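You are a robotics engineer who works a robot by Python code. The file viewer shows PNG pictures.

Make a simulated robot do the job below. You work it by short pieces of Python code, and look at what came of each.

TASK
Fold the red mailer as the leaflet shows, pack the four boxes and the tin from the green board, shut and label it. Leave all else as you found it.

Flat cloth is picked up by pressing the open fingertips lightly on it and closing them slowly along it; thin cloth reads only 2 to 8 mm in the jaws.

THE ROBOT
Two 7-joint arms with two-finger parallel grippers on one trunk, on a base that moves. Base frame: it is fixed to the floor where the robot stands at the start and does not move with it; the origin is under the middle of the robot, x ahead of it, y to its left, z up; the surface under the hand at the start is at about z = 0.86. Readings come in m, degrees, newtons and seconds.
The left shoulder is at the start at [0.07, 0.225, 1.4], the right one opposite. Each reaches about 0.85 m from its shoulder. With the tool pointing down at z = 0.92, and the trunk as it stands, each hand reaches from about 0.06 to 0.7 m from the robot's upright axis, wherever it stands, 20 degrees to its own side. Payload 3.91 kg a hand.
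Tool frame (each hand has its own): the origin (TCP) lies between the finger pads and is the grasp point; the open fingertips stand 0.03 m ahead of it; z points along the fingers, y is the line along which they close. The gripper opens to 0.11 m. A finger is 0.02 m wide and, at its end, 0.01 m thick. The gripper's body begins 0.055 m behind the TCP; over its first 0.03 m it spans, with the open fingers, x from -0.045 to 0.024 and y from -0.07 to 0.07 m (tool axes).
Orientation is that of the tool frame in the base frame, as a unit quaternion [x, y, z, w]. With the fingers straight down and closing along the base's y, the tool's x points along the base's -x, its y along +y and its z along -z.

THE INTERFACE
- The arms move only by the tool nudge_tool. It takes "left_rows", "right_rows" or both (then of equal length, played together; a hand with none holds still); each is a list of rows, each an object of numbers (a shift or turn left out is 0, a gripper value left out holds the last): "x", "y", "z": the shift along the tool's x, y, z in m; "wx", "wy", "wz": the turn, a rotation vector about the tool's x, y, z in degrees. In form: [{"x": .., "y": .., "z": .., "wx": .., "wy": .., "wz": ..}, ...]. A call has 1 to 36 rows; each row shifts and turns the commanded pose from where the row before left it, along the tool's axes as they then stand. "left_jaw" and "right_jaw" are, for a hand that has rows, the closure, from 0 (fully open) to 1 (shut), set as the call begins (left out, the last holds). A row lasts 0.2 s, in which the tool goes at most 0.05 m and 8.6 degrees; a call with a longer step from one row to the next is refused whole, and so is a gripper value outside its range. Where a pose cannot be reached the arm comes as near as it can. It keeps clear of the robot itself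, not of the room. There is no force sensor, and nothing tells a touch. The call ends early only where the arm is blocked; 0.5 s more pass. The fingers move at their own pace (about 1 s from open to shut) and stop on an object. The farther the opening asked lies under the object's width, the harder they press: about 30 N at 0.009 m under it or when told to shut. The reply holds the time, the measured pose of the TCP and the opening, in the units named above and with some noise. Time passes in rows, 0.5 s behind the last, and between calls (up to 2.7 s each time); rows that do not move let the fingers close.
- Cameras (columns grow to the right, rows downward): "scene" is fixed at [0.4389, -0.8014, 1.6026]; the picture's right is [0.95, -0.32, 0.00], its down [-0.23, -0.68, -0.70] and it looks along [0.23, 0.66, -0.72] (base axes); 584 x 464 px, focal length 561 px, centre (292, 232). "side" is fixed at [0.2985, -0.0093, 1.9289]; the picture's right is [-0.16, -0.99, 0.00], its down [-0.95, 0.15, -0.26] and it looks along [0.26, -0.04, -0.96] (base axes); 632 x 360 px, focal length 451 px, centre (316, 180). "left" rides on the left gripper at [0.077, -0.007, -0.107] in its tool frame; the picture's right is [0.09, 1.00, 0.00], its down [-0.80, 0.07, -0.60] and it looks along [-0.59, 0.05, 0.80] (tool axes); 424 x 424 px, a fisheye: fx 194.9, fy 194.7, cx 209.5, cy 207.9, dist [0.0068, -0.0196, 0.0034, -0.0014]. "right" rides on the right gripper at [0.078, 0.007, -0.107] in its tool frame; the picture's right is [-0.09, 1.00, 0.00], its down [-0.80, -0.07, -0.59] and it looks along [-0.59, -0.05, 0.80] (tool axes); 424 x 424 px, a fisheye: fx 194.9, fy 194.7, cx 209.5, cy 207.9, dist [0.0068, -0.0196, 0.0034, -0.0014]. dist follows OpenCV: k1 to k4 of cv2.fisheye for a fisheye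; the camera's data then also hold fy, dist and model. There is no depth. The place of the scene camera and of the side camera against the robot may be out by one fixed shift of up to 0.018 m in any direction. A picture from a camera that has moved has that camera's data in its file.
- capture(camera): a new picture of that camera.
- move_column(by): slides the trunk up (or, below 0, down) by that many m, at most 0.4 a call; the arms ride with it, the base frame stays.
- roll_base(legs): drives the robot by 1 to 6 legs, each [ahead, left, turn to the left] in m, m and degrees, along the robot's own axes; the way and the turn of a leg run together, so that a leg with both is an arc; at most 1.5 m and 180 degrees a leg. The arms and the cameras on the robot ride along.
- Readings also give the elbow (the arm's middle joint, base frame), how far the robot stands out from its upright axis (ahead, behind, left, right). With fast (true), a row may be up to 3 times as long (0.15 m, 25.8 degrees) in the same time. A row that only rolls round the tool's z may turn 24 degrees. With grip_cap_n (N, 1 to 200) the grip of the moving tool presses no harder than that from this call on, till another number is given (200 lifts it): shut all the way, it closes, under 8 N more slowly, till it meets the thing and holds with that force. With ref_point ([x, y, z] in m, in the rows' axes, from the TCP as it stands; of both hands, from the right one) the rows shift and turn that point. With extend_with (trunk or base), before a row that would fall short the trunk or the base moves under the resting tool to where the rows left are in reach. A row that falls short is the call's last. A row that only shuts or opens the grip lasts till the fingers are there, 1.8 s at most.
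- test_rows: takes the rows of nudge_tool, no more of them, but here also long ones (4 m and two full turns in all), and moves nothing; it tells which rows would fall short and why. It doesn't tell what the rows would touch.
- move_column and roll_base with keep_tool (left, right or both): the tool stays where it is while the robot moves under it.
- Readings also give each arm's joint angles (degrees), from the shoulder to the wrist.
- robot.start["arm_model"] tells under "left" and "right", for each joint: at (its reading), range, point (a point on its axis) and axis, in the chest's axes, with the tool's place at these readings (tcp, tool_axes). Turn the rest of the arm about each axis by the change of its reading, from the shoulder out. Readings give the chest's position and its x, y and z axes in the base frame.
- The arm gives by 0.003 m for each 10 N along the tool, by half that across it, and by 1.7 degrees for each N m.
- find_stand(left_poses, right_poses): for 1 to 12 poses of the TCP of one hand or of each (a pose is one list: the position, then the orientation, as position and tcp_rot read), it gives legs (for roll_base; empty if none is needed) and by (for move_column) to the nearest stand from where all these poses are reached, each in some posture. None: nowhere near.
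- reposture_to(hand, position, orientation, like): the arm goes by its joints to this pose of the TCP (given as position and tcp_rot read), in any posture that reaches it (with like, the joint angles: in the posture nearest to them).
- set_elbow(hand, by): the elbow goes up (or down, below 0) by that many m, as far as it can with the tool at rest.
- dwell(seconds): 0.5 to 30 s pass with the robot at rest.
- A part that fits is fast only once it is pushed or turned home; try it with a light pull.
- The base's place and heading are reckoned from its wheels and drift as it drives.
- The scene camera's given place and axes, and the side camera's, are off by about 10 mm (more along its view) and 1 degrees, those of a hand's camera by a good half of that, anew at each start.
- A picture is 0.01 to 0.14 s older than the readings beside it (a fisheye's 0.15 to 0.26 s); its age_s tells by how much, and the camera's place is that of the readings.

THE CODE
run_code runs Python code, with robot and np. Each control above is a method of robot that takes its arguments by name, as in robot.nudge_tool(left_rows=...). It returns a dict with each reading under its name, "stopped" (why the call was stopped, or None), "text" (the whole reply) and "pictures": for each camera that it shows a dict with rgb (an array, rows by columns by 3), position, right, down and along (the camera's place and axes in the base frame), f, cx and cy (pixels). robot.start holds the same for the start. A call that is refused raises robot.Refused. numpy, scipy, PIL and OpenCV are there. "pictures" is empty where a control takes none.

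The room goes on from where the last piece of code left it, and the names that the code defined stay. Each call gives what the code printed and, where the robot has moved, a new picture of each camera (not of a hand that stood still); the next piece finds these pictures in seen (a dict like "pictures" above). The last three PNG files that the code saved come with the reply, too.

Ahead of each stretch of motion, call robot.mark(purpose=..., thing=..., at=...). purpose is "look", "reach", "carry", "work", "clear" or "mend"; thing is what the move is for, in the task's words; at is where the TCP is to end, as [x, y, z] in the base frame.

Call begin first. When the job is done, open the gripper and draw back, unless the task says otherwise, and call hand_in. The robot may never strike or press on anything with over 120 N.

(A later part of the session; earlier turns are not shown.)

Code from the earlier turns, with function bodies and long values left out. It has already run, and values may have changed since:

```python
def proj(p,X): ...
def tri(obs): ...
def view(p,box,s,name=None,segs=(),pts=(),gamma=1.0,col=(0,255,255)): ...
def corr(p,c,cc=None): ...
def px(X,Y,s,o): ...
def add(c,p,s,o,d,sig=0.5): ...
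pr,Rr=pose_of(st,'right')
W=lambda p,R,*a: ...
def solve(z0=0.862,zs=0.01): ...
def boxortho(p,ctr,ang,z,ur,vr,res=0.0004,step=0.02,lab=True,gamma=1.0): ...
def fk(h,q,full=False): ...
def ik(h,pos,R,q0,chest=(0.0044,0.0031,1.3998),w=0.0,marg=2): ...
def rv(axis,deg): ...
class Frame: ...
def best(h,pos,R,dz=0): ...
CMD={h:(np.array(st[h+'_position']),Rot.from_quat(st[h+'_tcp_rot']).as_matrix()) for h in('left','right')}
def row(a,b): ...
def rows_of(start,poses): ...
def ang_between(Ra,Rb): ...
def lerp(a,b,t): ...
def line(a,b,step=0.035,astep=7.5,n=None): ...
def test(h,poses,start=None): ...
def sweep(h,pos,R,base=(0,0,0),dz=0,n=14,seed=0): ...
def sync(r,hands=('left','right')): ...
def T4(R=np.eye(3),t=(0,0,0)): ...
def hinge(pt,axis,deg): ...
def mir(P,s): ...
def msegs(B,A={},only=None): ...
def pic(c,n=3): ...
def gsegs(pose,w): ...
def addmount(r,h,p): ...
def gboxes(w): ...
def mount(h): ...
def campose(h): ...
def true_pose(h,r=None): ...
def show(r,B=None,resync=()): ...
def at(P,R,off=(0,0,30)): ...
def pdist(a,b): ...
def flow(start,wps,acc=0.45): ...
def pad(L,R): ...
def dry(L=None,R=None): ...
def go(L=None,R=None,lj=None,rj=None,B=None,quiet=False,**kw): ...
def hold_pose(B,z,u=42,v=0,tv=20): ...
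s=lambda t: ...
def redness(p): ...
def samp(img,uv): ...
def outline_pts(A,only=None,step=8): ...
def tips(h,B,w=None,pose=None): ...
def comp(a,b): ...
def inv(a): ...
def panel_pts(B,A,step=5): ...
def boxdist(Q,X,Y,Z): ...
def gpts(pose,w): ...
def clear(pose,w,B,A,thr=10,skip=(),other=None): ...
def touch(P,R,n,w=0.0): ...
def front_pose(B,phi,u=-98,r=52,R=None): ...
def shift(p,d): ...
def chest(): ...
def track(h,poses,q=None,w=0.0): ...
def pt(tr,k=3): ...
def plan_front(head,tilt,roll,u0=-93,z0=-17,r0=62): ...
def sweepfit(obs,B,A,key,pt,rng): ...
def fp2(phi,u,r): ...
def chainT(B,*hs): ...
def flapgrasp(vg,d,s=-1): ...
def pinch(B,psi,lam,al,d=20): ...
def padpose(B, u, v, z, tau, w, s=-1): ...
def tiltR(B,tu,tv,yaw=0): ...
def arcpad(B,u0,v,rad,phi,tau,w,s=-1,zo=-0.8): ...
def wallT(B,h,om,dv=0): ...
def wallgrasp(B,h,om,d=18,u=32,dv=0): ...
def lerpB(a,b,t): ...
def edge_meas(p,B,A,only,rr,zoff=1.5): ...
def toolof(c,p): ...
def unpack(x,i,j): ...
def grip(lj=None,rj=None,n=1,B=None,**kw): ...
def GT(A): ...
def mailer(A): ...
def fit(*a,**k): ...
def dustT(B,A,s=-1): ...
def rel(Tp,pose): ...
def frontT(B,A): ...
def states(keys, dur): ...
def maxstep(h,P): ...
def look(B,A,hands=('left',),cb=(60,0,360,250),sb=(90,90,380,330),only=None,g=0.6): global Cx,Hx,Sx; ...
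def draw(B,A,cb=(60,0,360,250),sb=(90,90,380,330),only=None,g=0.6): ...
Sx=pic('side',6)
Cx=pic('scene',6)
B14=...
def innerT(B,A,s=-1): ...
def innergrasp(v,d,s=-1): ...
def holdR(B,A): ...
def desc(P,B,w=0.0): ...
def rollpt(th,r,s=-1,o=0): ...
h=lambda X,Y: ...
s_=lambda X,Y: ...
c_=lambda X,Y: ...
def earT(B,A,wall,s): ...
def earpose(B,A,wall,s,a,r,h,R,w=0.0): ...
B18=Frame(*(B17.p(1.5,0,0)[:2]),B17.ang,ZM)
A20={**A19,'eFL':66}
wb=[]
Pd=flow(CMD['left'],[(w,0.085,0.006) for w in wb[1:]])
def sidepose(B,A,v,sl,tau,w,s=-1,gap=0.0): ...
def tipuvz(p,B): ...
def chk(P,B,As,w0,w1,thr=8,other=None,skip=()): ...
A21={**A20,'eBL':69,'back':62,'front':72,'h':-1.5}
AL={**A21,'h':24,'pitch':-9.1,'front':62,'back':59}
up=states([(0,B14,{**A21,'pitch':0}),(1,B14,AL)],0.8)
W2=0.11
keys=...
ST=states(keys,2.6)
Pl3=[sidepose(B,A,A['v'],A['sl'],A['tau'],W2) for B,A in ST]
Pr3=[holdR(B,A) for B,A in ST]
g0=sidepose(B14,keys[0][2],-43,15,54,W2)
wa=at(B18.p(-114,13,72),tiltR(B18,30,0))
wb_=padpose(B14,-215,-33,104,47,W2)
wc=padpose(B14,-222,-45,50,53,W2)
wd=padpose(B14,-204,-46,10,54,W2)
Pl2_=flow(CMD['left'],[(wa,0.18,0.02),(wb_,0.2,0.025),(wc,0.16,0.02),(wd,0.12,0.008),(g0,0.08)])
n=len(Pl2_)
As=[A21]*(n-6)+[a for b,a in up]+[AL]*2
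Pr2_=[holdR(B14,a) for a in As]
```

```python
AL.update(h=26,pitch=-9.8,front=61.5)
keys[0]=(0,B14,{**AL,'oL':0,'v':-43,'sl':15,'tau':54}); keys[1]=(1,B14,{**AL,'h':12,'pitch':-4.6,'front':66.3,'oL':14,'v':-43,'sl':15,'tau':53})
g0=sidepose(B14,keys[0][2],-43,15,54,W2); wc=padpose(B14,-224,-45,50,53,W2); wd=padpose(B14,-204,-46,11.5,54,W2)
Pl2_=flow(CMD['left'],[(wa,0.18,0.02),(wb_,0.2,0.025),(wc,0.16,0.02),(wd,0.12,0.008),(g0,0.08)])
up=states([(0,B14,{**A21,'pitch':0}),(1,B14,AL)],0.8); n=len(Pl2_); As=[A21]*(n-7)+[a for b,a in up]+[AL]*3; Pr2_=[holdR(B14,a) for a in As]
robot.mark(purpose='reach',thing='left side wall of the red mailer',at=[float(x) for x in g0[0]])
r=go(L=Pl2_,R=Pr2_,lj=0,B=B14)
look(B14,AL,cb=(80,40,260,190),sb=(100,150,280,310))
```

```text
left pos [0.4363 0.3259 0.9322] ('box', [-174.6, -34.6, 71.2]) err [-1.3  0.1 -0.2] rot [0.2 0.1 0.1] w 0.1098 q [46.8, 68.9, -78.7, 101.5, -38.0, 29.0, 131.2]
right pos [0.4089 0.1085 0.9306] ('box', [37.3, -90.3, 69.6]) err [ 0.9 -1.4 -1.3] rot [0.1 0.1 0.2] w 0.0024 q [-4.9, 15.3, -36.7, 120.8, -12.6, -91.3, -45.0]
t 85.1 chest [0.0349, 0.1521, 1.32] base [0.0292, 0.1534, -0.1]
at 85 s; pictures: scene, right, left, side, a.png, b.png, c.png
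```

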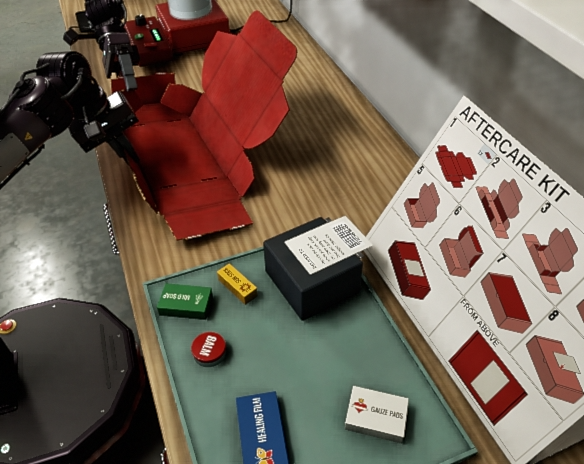

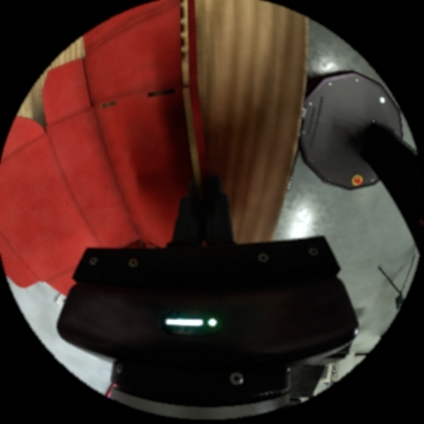

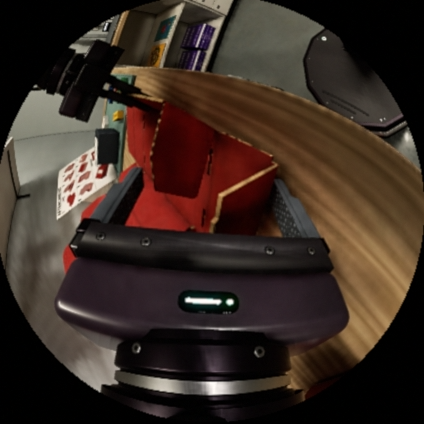

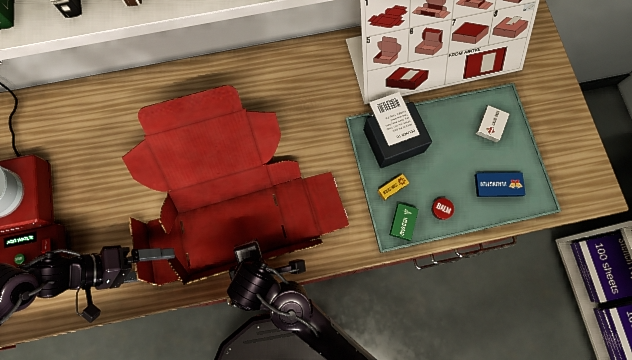

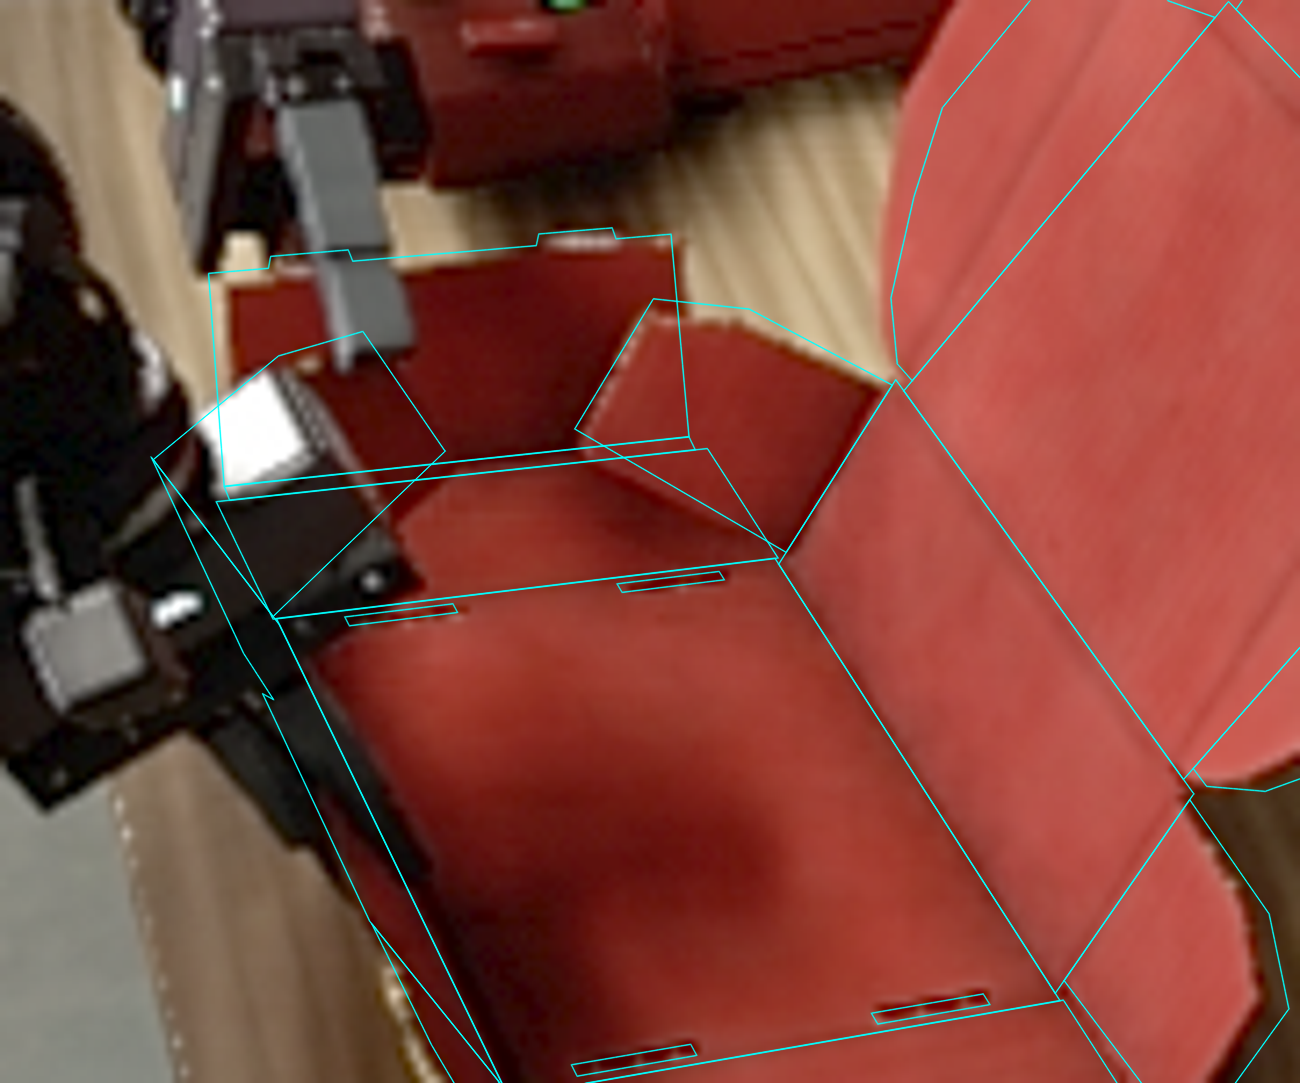

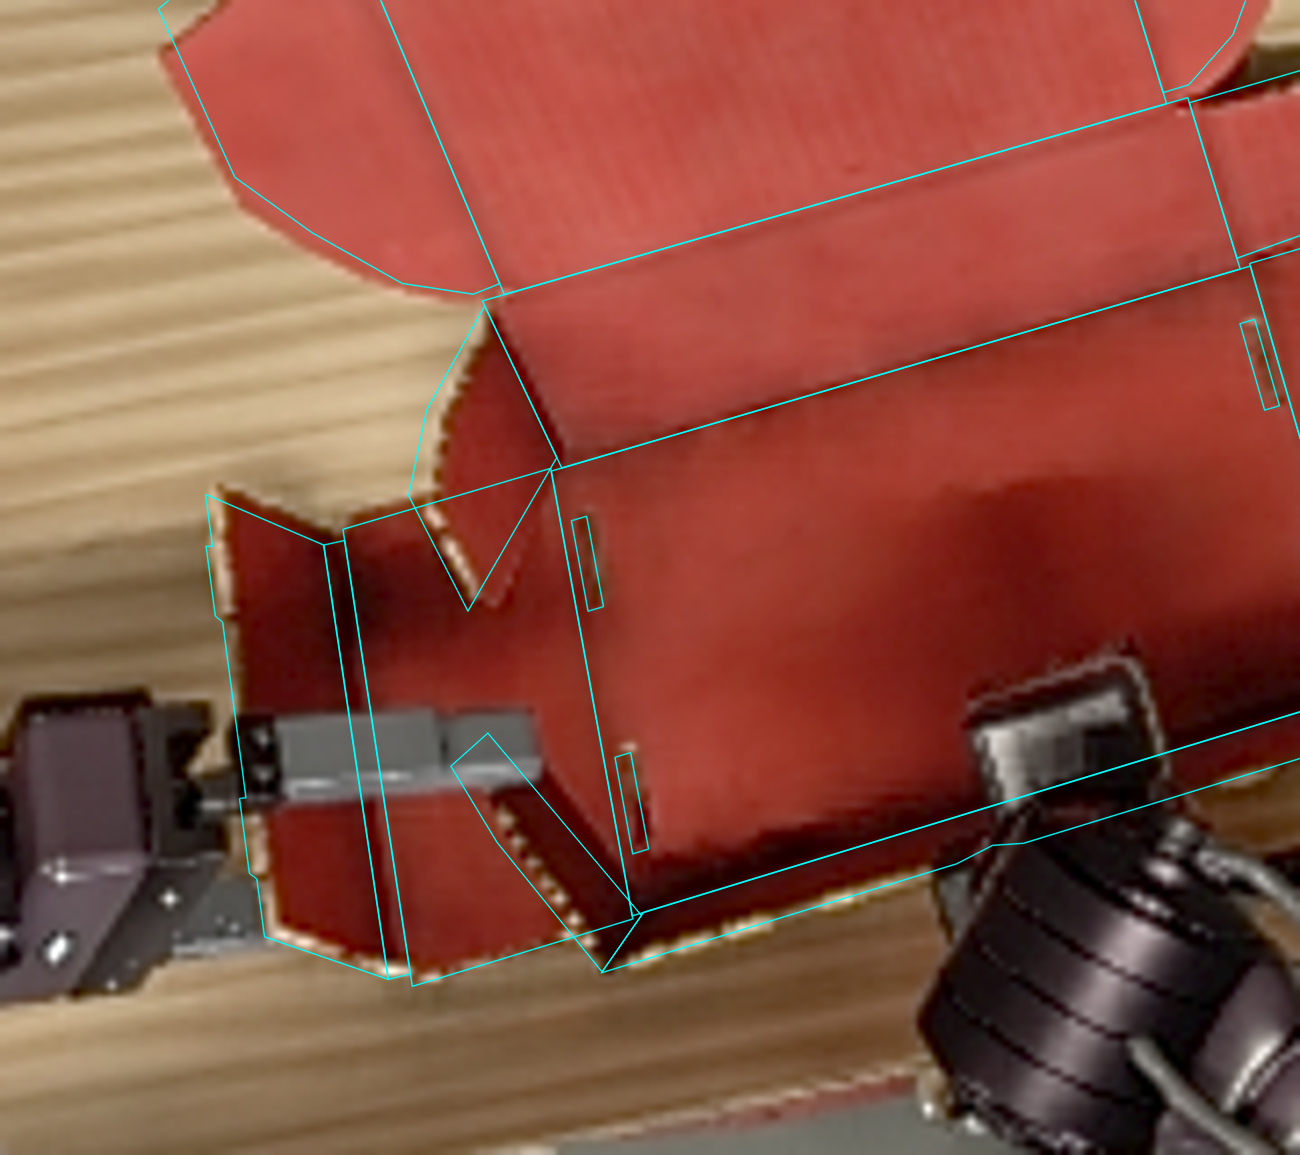

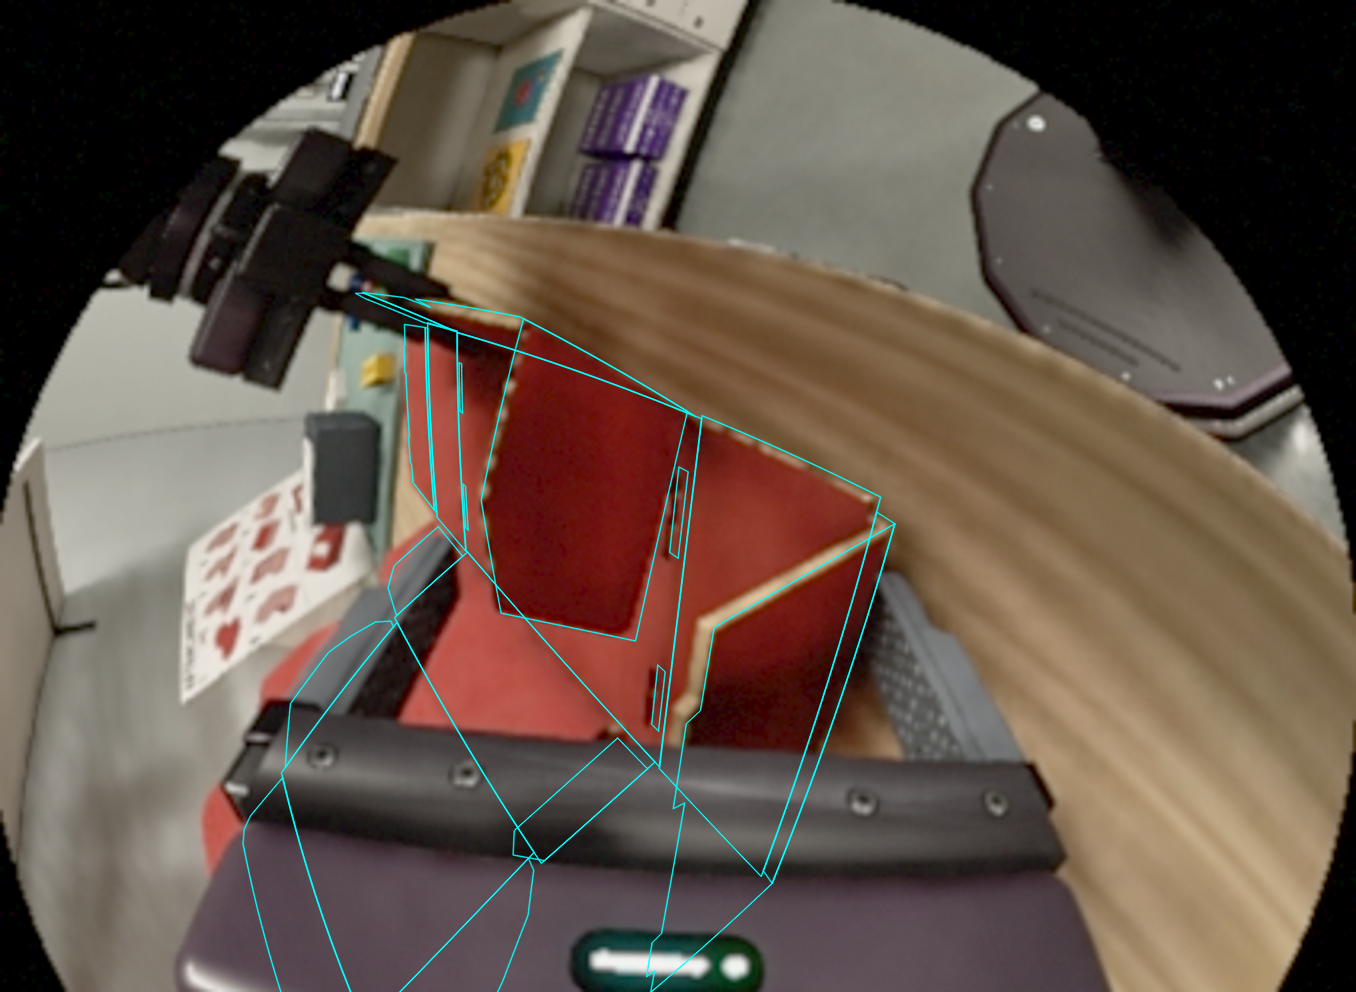

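```python
ST=states(keys,2.6)
Pl3=[shift(sidepose(B,A,A['v'],A['sl'],A['tau'],W2),B14.u*1.5*min(1,(i+1)/4)) for i,(B,A) in enumerate(ST)]; Pr3=[holdR(B,A) for B,A in ST]
print(tipuvz(Pl3[-1],B14))
robot.mark(purpose='work',thing='left side wall of the red mailer',at=[float(x) for x in Pl3[-1][0]])
r=go(L=Pl3,R=Pr3,B=B14)
A22={k:float(v) for k,v in ST[-1][1].items()}; A22.update(h=0,back=66)
look(B18,A22,cb=(80,40,260,190),sb=(100,150,280,310))
```

```text
[-81. -22.  91.]
left pos [0.4571 0.2567 0.9718] ('box', [-103.3, -23.1, 110.8]) err [-1.1 -1.1 -1.7] rot [-0.3 -0.1  0.2] w 0.11 q [55.0, 63.0, -78.5, 111.9, -42.1, 8.1, 138.3]
right pos [0.4195 0.1083 0.9087] ('box', [38.9, -79.8, 47.7]) err [ 2.5 -2.   2.9] rot [ 0.4  0.3 -0.6] w 0.0024 q [-4.5, 0.6, -26.9, 110.2, -14.7, -101.0, -55.4]
t 88.1 chest [0.0348, 0.1525, 1.3198] base [0.0293, 0.1534, -0.1]
at 88 s; pictures: scene, right, left, side, a.png, b.png, c.png
```

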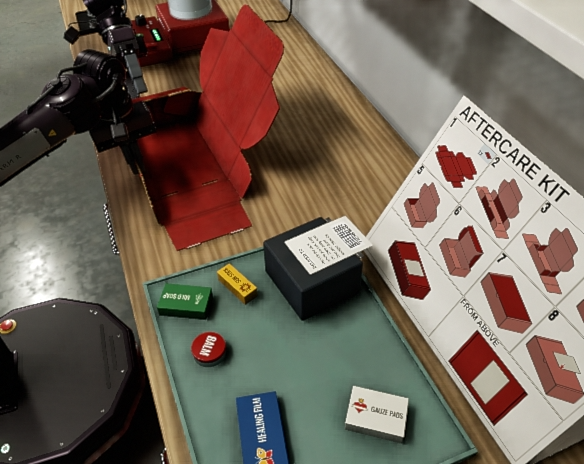

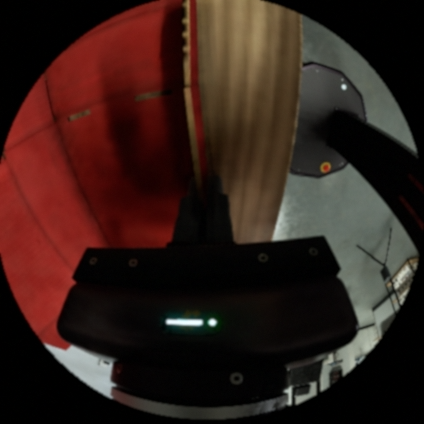

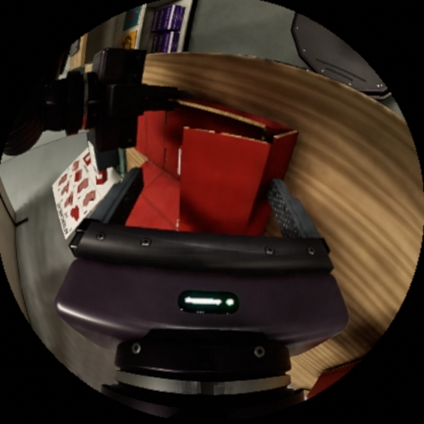

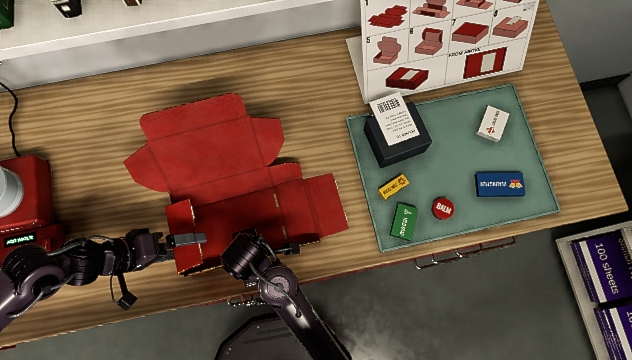

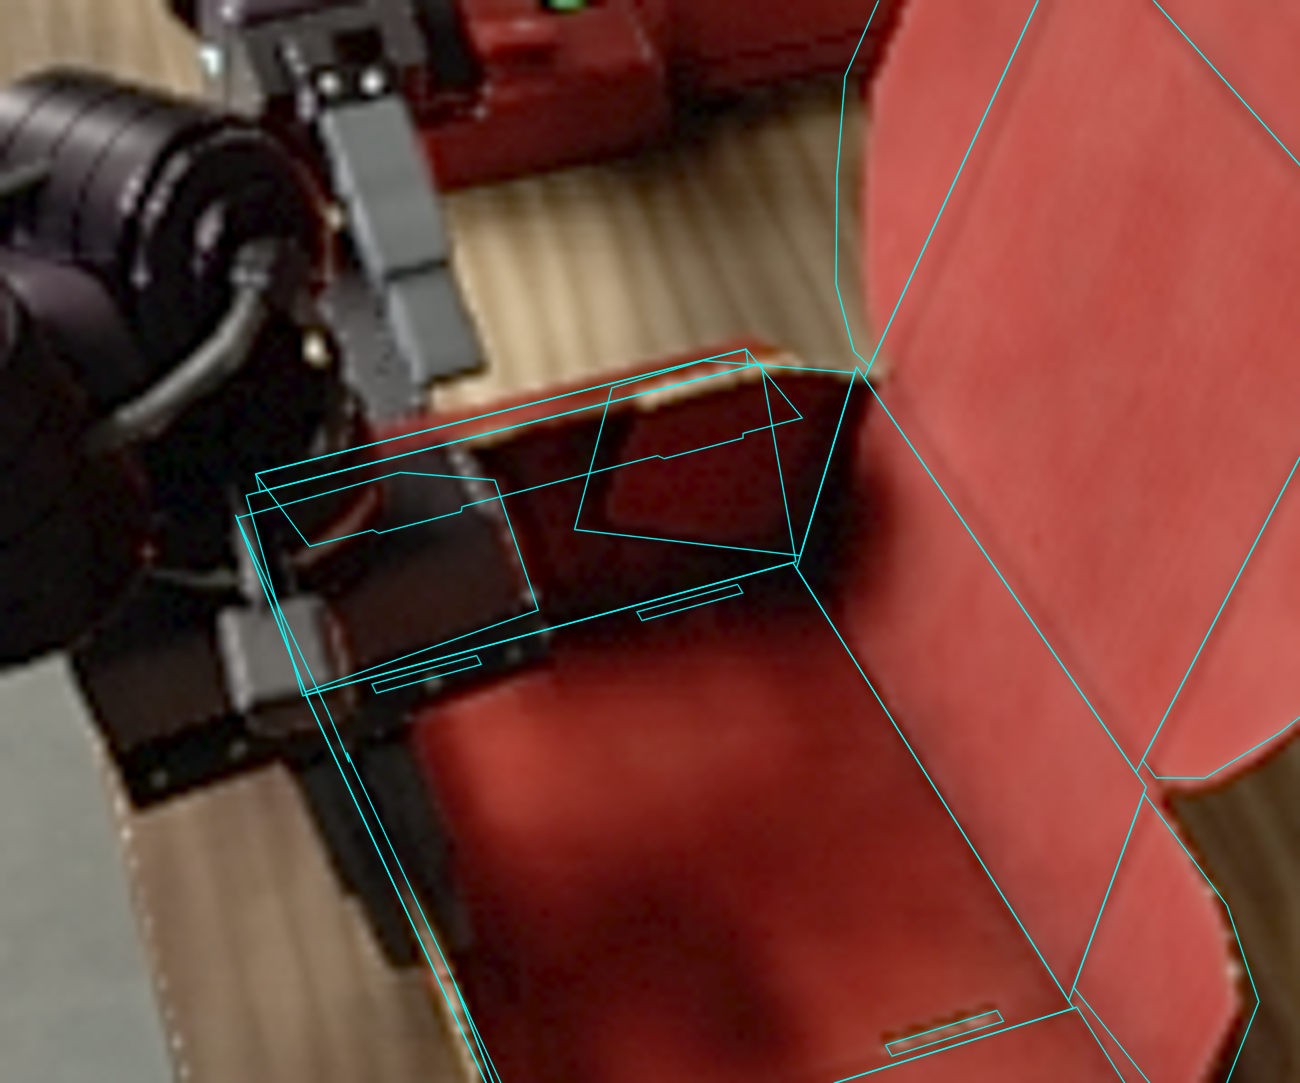

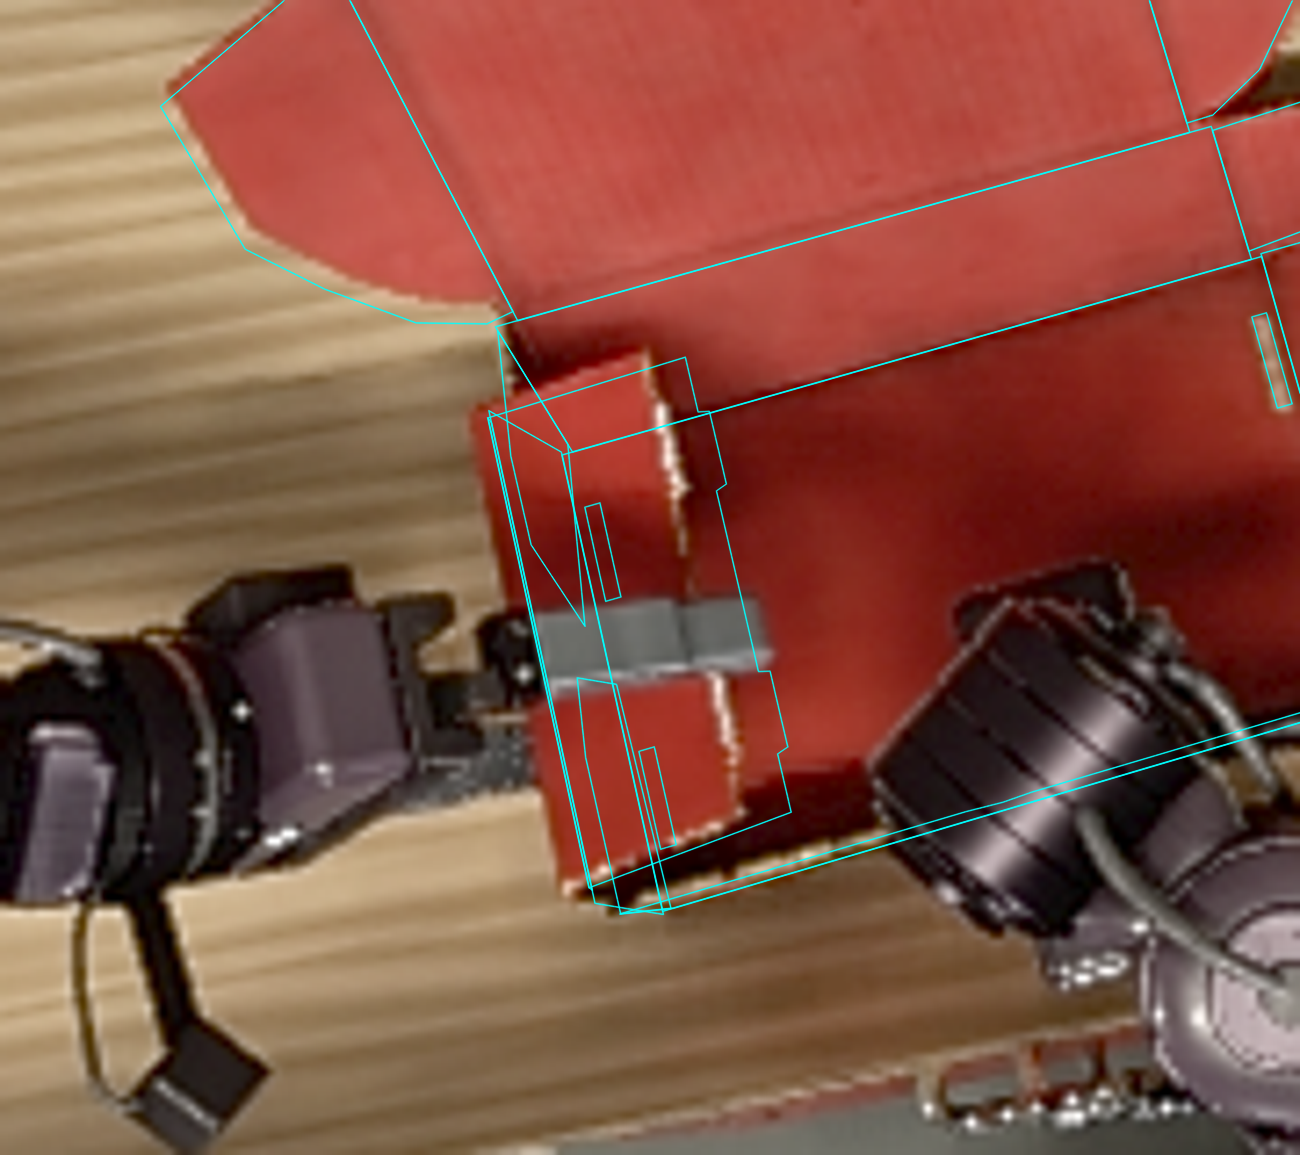

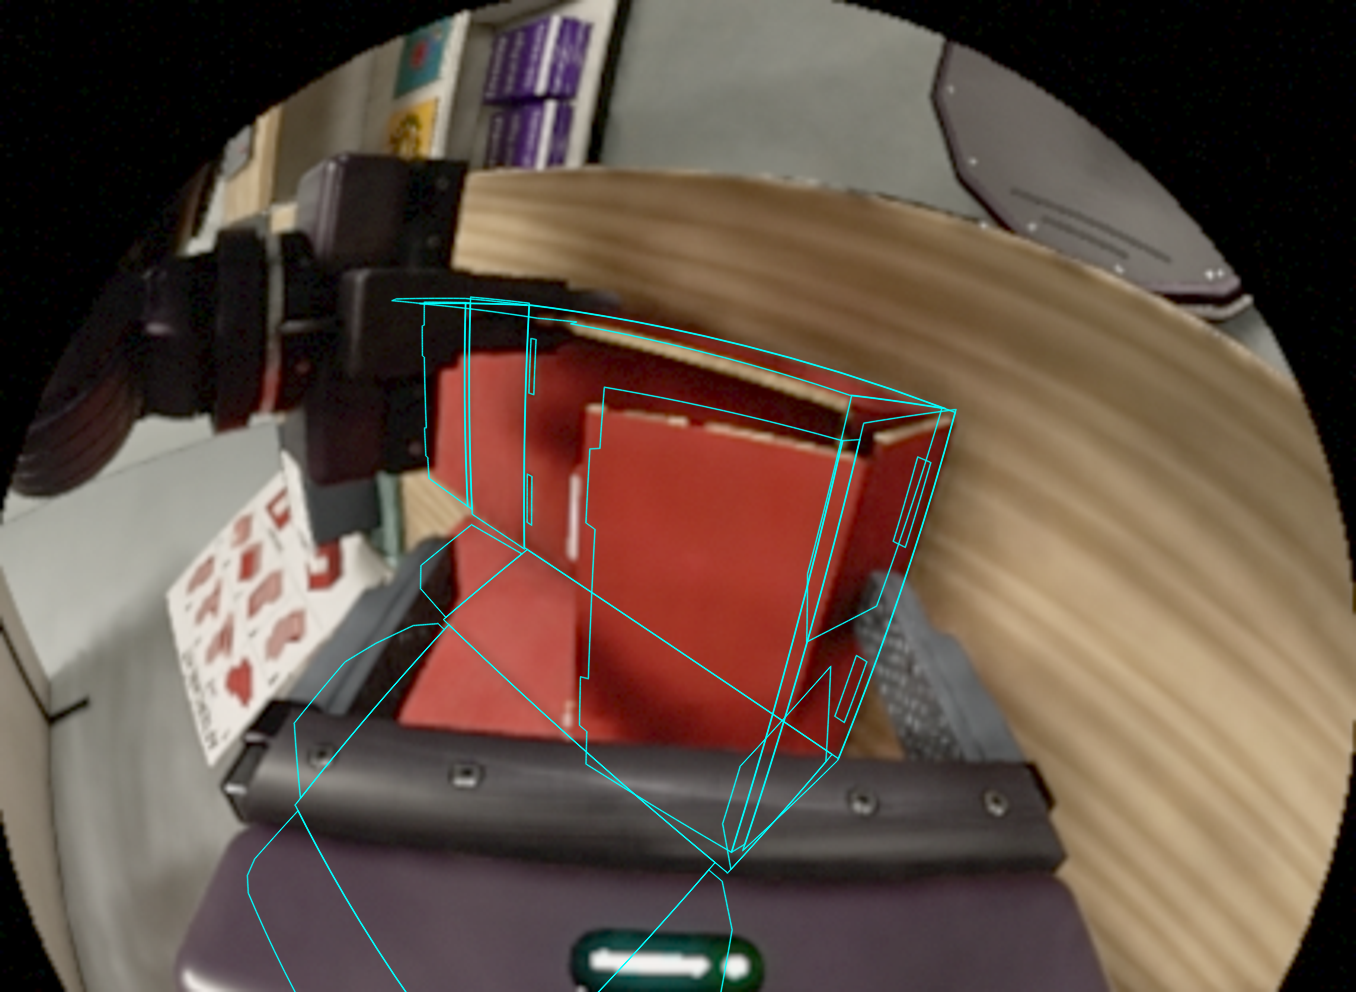

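```python
B22,A23=fit([Sx,Cx],B18,{**A22,'back':63,'oL':84},free=['back','lid','dL','dR','tuck','eBR'],only=['base','back','lid','tuck','dL','dR','eBR','oR','rR','iR'])
H=Hx['left']; sc=1300/180
h=lambda X,Y:(H,)+px(X,Y,3.2,(0,0)); s_=lambda X,Y:(Sx,)+px(X,Y,sc,(100,150)); c_=lambda X,Y:(Cx,)+px(X,Y,sc,(80,40))
for n,o in [('free front',[h(587,405),s_(742,818)]),('hinge front',[h(870,455),s_(562,897)]),('hinge back',[s_(470,410),c_(752,337)]),('free back',[s_(648,350),c_(798,358)])]:
    X,e=tri(o); print(n,np.round(B22.inv(X),1),e)
for a in (85,90,95,100): print(a,np.round((proj(Cx,B22.p(*mailer({**A23,'eBL':a})['eBL'][1]))-[80,40]+0.5)*sc))
print(tips('left',B22).round(1))
A23.update(oL=85,iL=62,eBL=93)
view(Cx,(120,70,220,140),13,'a.png',msegs(B22,A23),gamma=0.5); view(Cx,(120,70,220,140),13,'b.png',gamma=0.45); view(H,(120,70,330,250),6,'c.png',msegs(B22,A23),gamma=0.5)
```

```text
fit [496.22 154.17   5.85] {'back': np.float64(68.3), 'lid': np.float64(-11.8), 'dL': np.float64(10.8), 'dR': np.float64(-4.5), 'tuck': np.float64(5.8), 'eBR': np.float64(-8.8)} n [151, 117] med 0.37
free front [-64.7 -72.6 102.7] [array([ 0.1, -0.5]), array([-0.1, -0.2])]
hinge front [-125.5  -77.    76. ] [array([ 0.1, -0.8]), array([-0.1, -0.3])]
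hinge back [-125.2   72.7   75.4] [array([0., 0.]), array([ 0., -0.])]
free back [-63.9  70.2 102.4] [array([-0.1, -0.6]), array([-0.5,  0.3])]
85 [579. 524.]
90 [584. 535.]
95 [590. 546.]
100 [599. 557.]
[[ -39.9  -16.2  134.9]
 [ -39.3  -36.2  135. ]
 [ -46.3  -16.4  128.5]
 [ -45.6  -36.4  128.6]
 [-123.9  -19.4   50.6]
 [-123.2  -39.4   50.7]
 [-130.2  -19.6   44.3]
 [-129.6  -39.6   44.4]]
at 88 s; pictures: a.png, b.png, c.png
```

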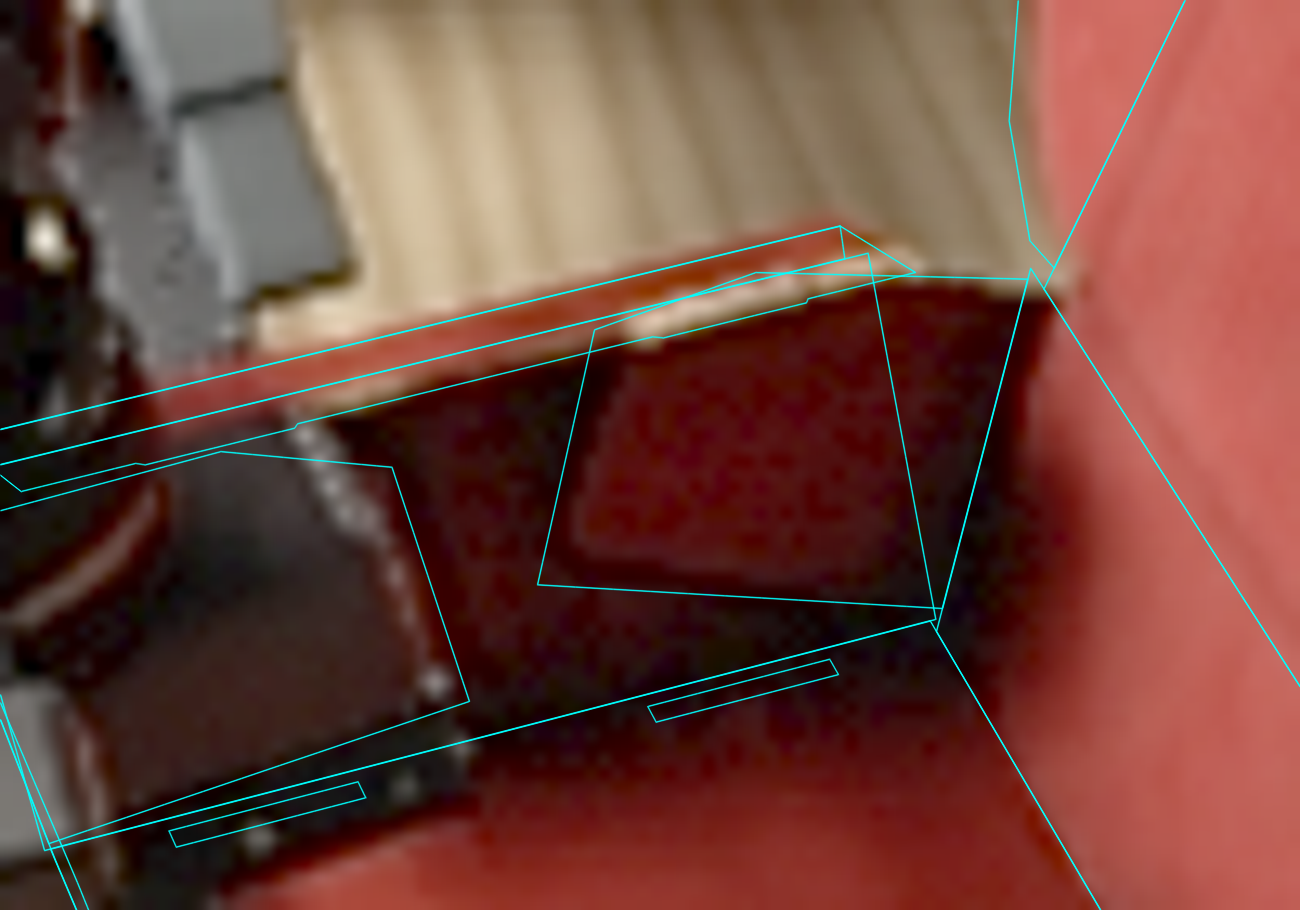

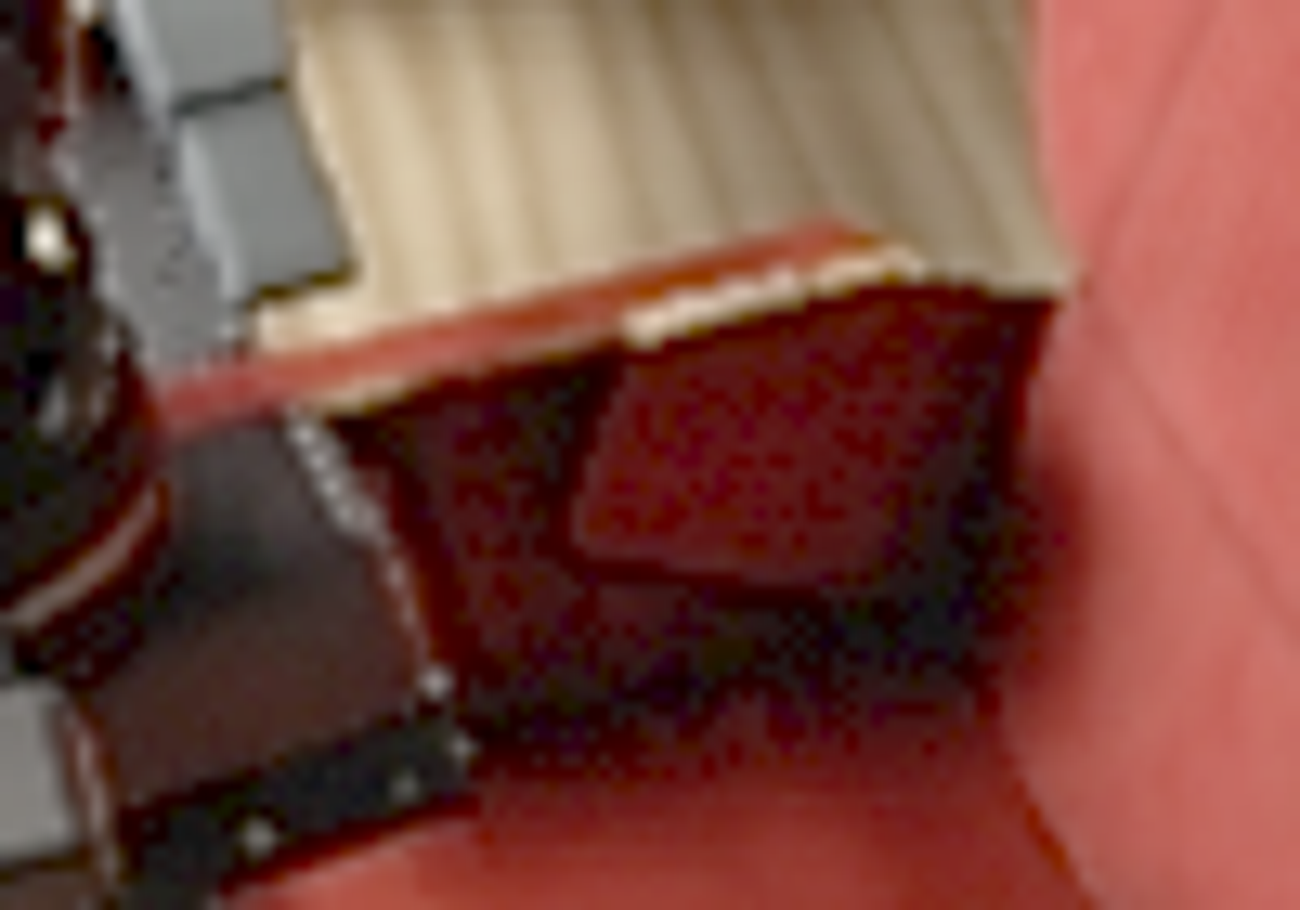

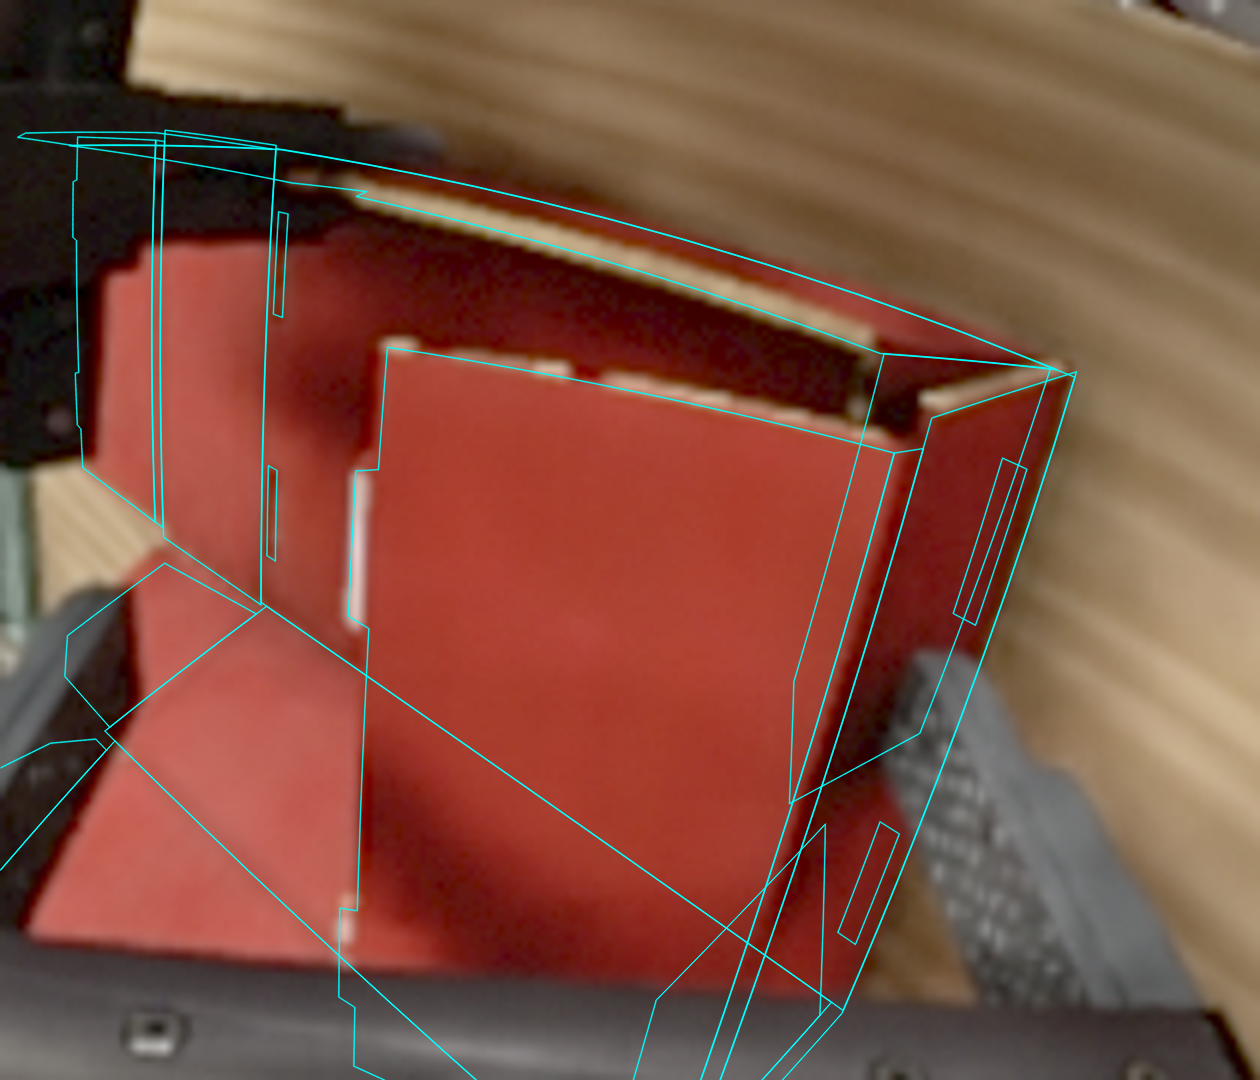

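```python
print(np.round(robot.start['arm_model']['right']['range'],0).tolist(), np.round(robot.start['arm_model']['left']['range'],0).tolist())
A23.update(back=65,eBL=90,oL=85.5,rL=10,iL=61)
W3=0.040; V3=-26
print(np.round(B22.inv(CMD['left'][0]+CMD['left'][1]@np.array([0,0.055,0.03])),1))
P4=[padpose(B22,u,V3,z,tau,w) for u,z,tau,w in [(-122.3,53,50,0.110),(-122,54,55,0.097),(-122,55,56,0.075),(-121.5,55,55,0.053),(-121,55,52,W3)]]
P4+=flow(P4[-1],[(padpose(B22,-120,V3+3,53,36,W3),0.12,0.01),(padpose(B22,-119.5,V3+6,48,18,W3),0.12)])
desc(P4,B22); print(maxstep(CMD['left'],P4) if 1 else '')
Rr=[lerp(CMD['right'],holdR(B14,{'front':87,'h':-2}),min(1,(i+1)/5)) for i in range(len(P4))]
print(clear(P4[-1],W3,B22,{**A23,'back':85,'oL':89,'iL':105},25,other=(Rr[-1],0.003)))
print(dry(L=P4,R=Rr))
```

```text
[[-66.0, 170.0], [-23.0, 147.0], [-147.0, 147.0], [2.0, 144.0], [-84.0, 84.0], [-115.0, 115.0], [-172.0, 172.0]] [[-66.0, 170.0], [-23.0, 147.0], [-147.0, 147.0], [2.0, 144.0], [-84.0, 84.0], [-115.0, 115.0], [-172.0, 172.0]]
[-122.6  -27.9   52.4]
tcp [-109.9  -26.   114.4] tip [-86.9 -26.   95.1] z [ 0.77 -0.   -0.64] y [-0.64  0.   -0.77] x [-0. -1. -0.]
tcp [-118.8  -26.   110.9] tip [-94.2 -26.   93.7] z [ 0.82 -0.   -0.57] y [-0.57 -0.   -0.82] x [-0. -1. -0.]
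tcp [-125.9  -26.   102.9] tip [-101.   -26.    86.1] z [ 0.83 -0.   -0.56] y [-0.56  0.   -0.83] x [-0. -1. -0.]
tcp [-130.9  -26.    93.9] tip [-106.3  -26.    76.7] z [ 0.82 -0.   -0.57] y [-0.57 -0.   -0.82] x [-0. -1. -0.]
tcp [-132.3  -26.    89.2] tip [-108.7  -26.    70.8] z [ 0.79 -0.   -0.62] y [-0.62  0.   -0.79] x [-0. -1.  0.]
tcp [-130.4  -25.5   89.2] tip [-107.7  -25.5   69.6] z [ 0.76 -0.   -0.65] y [-0.65  0.   -0.76] x [-0. -1.  0.]
tcp [-127.6  -24.7   89.1] tip [-106.4  -24.7   68. ] z [ 0.71  0.   -0.71] y [-0.71  0.   -0.71] x [-0. -1. -0.]
tcp [-124.8  -23.9   89.1] tip [-105.2  -23.9   66.4] z [ 0.66 -0.   -0.75] y [-0.75  0.   -0.66] x [-0. -1. -0.]
tcp [-122.1  -23.2   89. ] tip [-104.1  -23.2   65. ] z [ 0.6 -0.  -0.8] y [-0.8  0.  -0.6] x [-0. -1. -0.]
tcp [-119.4  -22.5   87.9] tip [-103.1  -22.5   62.7] z [ 0.54  0.   -0.84] y [-0.84 -0.   -0.54] x [-0. -1. -0.]
tcp [-116.7  -21.8   86.5] tip [-102.3  -21.8   60.1] z [ 0.48  0.   -0.88] y [-0.88  0.   -0.48] x [-0. -1. -0.]
tcp [-114.   -21.1   85. ] tip [-101.6  -21.1   57.7] z [ 0.42 -0.   -0.91] y [-0.91  0.   -0.42] x [-0. -1. -0.]
tcp [-111.4  -20.4   83.6] tip [-100.9  -20.4   55.5] z [ 0.35 -0.   -0.94] y [-0.94 -0.   -0.35] x [-0. -1. -0.]
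tcp [-109.7  -20.    82.7] tip [-100.5  -20.    54.2] z [ 0.31 -0.   -0.95] y [-0.95  0.   -0.31] x [-0. -1. -0.]
Traceback (most recent call last):
  File "code79", line 7, in <module>
    desc(P4,B22); print(maxstep(CMD['left'],P4) if 1 else '')
                        ~~~~~~~^^^^^^^^^^^^^^^^
  File "code47", line 26, in maxstep
    rs=rows_of(CMD[h],P); return round(max(np.linalg.norm([r_['x'],r_['y'],r_['z']]) for r_ in rs),3),round(max(np.linalg.norm([r_['wx'],r_['wy'],r_['wz']]) for r_ in rs),1)
               ~~~^^^
TypeError: unhashable type: 'numpy.ndarray'
at 88 s; pictures: none, as the robot has not moved
```

```python
P4=P4[:5]+flow(P4[4],[(padpose(B22,-120,V3+3,53,36,W3),0.18,0.01),(padpose(B22,-119.5,V3+6,48,18,W3),0.16)])
Rr=[lerp(CMD['right'],holdR(B14,{'front':87,'h':-2}),min(1,(i+1)/5)) for i in range(len(P4))]
print(len(P4),maxstep('left',P4),clear(P4[-1],W3,B22,{**A23,'back':85,'oL':89,'iL':105},25,other=(Rr[-1],0.003)))
t=dry(L=P4,R=Rr); print(t)
if 'every row' in t:
    robot.mark(purpose='work',thing='left inner wall of the red mailer (roll it in)',at=[float(x) for x in P4[-1][0]])
    r=go(L=P4,R=Rr,lj=1-W3/0.11,B=B22)
    A24={**A23,'back':80,'oL':89,'iL':105,'front':87}
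    look(B22,A24,cb=(100,40,260,170),sb=(120,150,280,310),g=0.5)
```

```text
12 (np.float64(0.011), np.float64(6.3)) {'tip/eFL': 5.0, 'fing/eFL': 12.5, 'tip/eBL': 18.1, 'fing/eBL': 24.5, 'tip/oL': 1.2, 'fing/oL': 7.1, 'tip/rL': 6.6, 'fing/rL': 7.1, 'tip/iL': 2.8, 'fing/iL': 9.6}
every row is in reach
left pos [0.459  0.2665 0.9649] ('box', [-115.5, -25.6, 103.9]) err [-5.7 -5.6 21.2] rot [ 0.1 -2.6 -0.6] w 0.0403 q [66.9, 49.7, -82.1, 108.2, -66.9, -6.9, 148.3]
right pos [0.4202 0.1104 0.9082] ('box', [35.8, -80.1, 47.2]) err [ 0.5 -2.6  2.4] rot [ 0.9 -0.1 -0.2] w 0.0026 q [-3.3, -1.2, -25.5, 108.1, -14.8, -102.6, -57.1]
t 91.0 chest [0.0274, 0.1545, 1.3195] base [0.0291, 0.1536, -0.1]
at 91 s; pictures: scene, left, side, a.png, b.png, c.png
```

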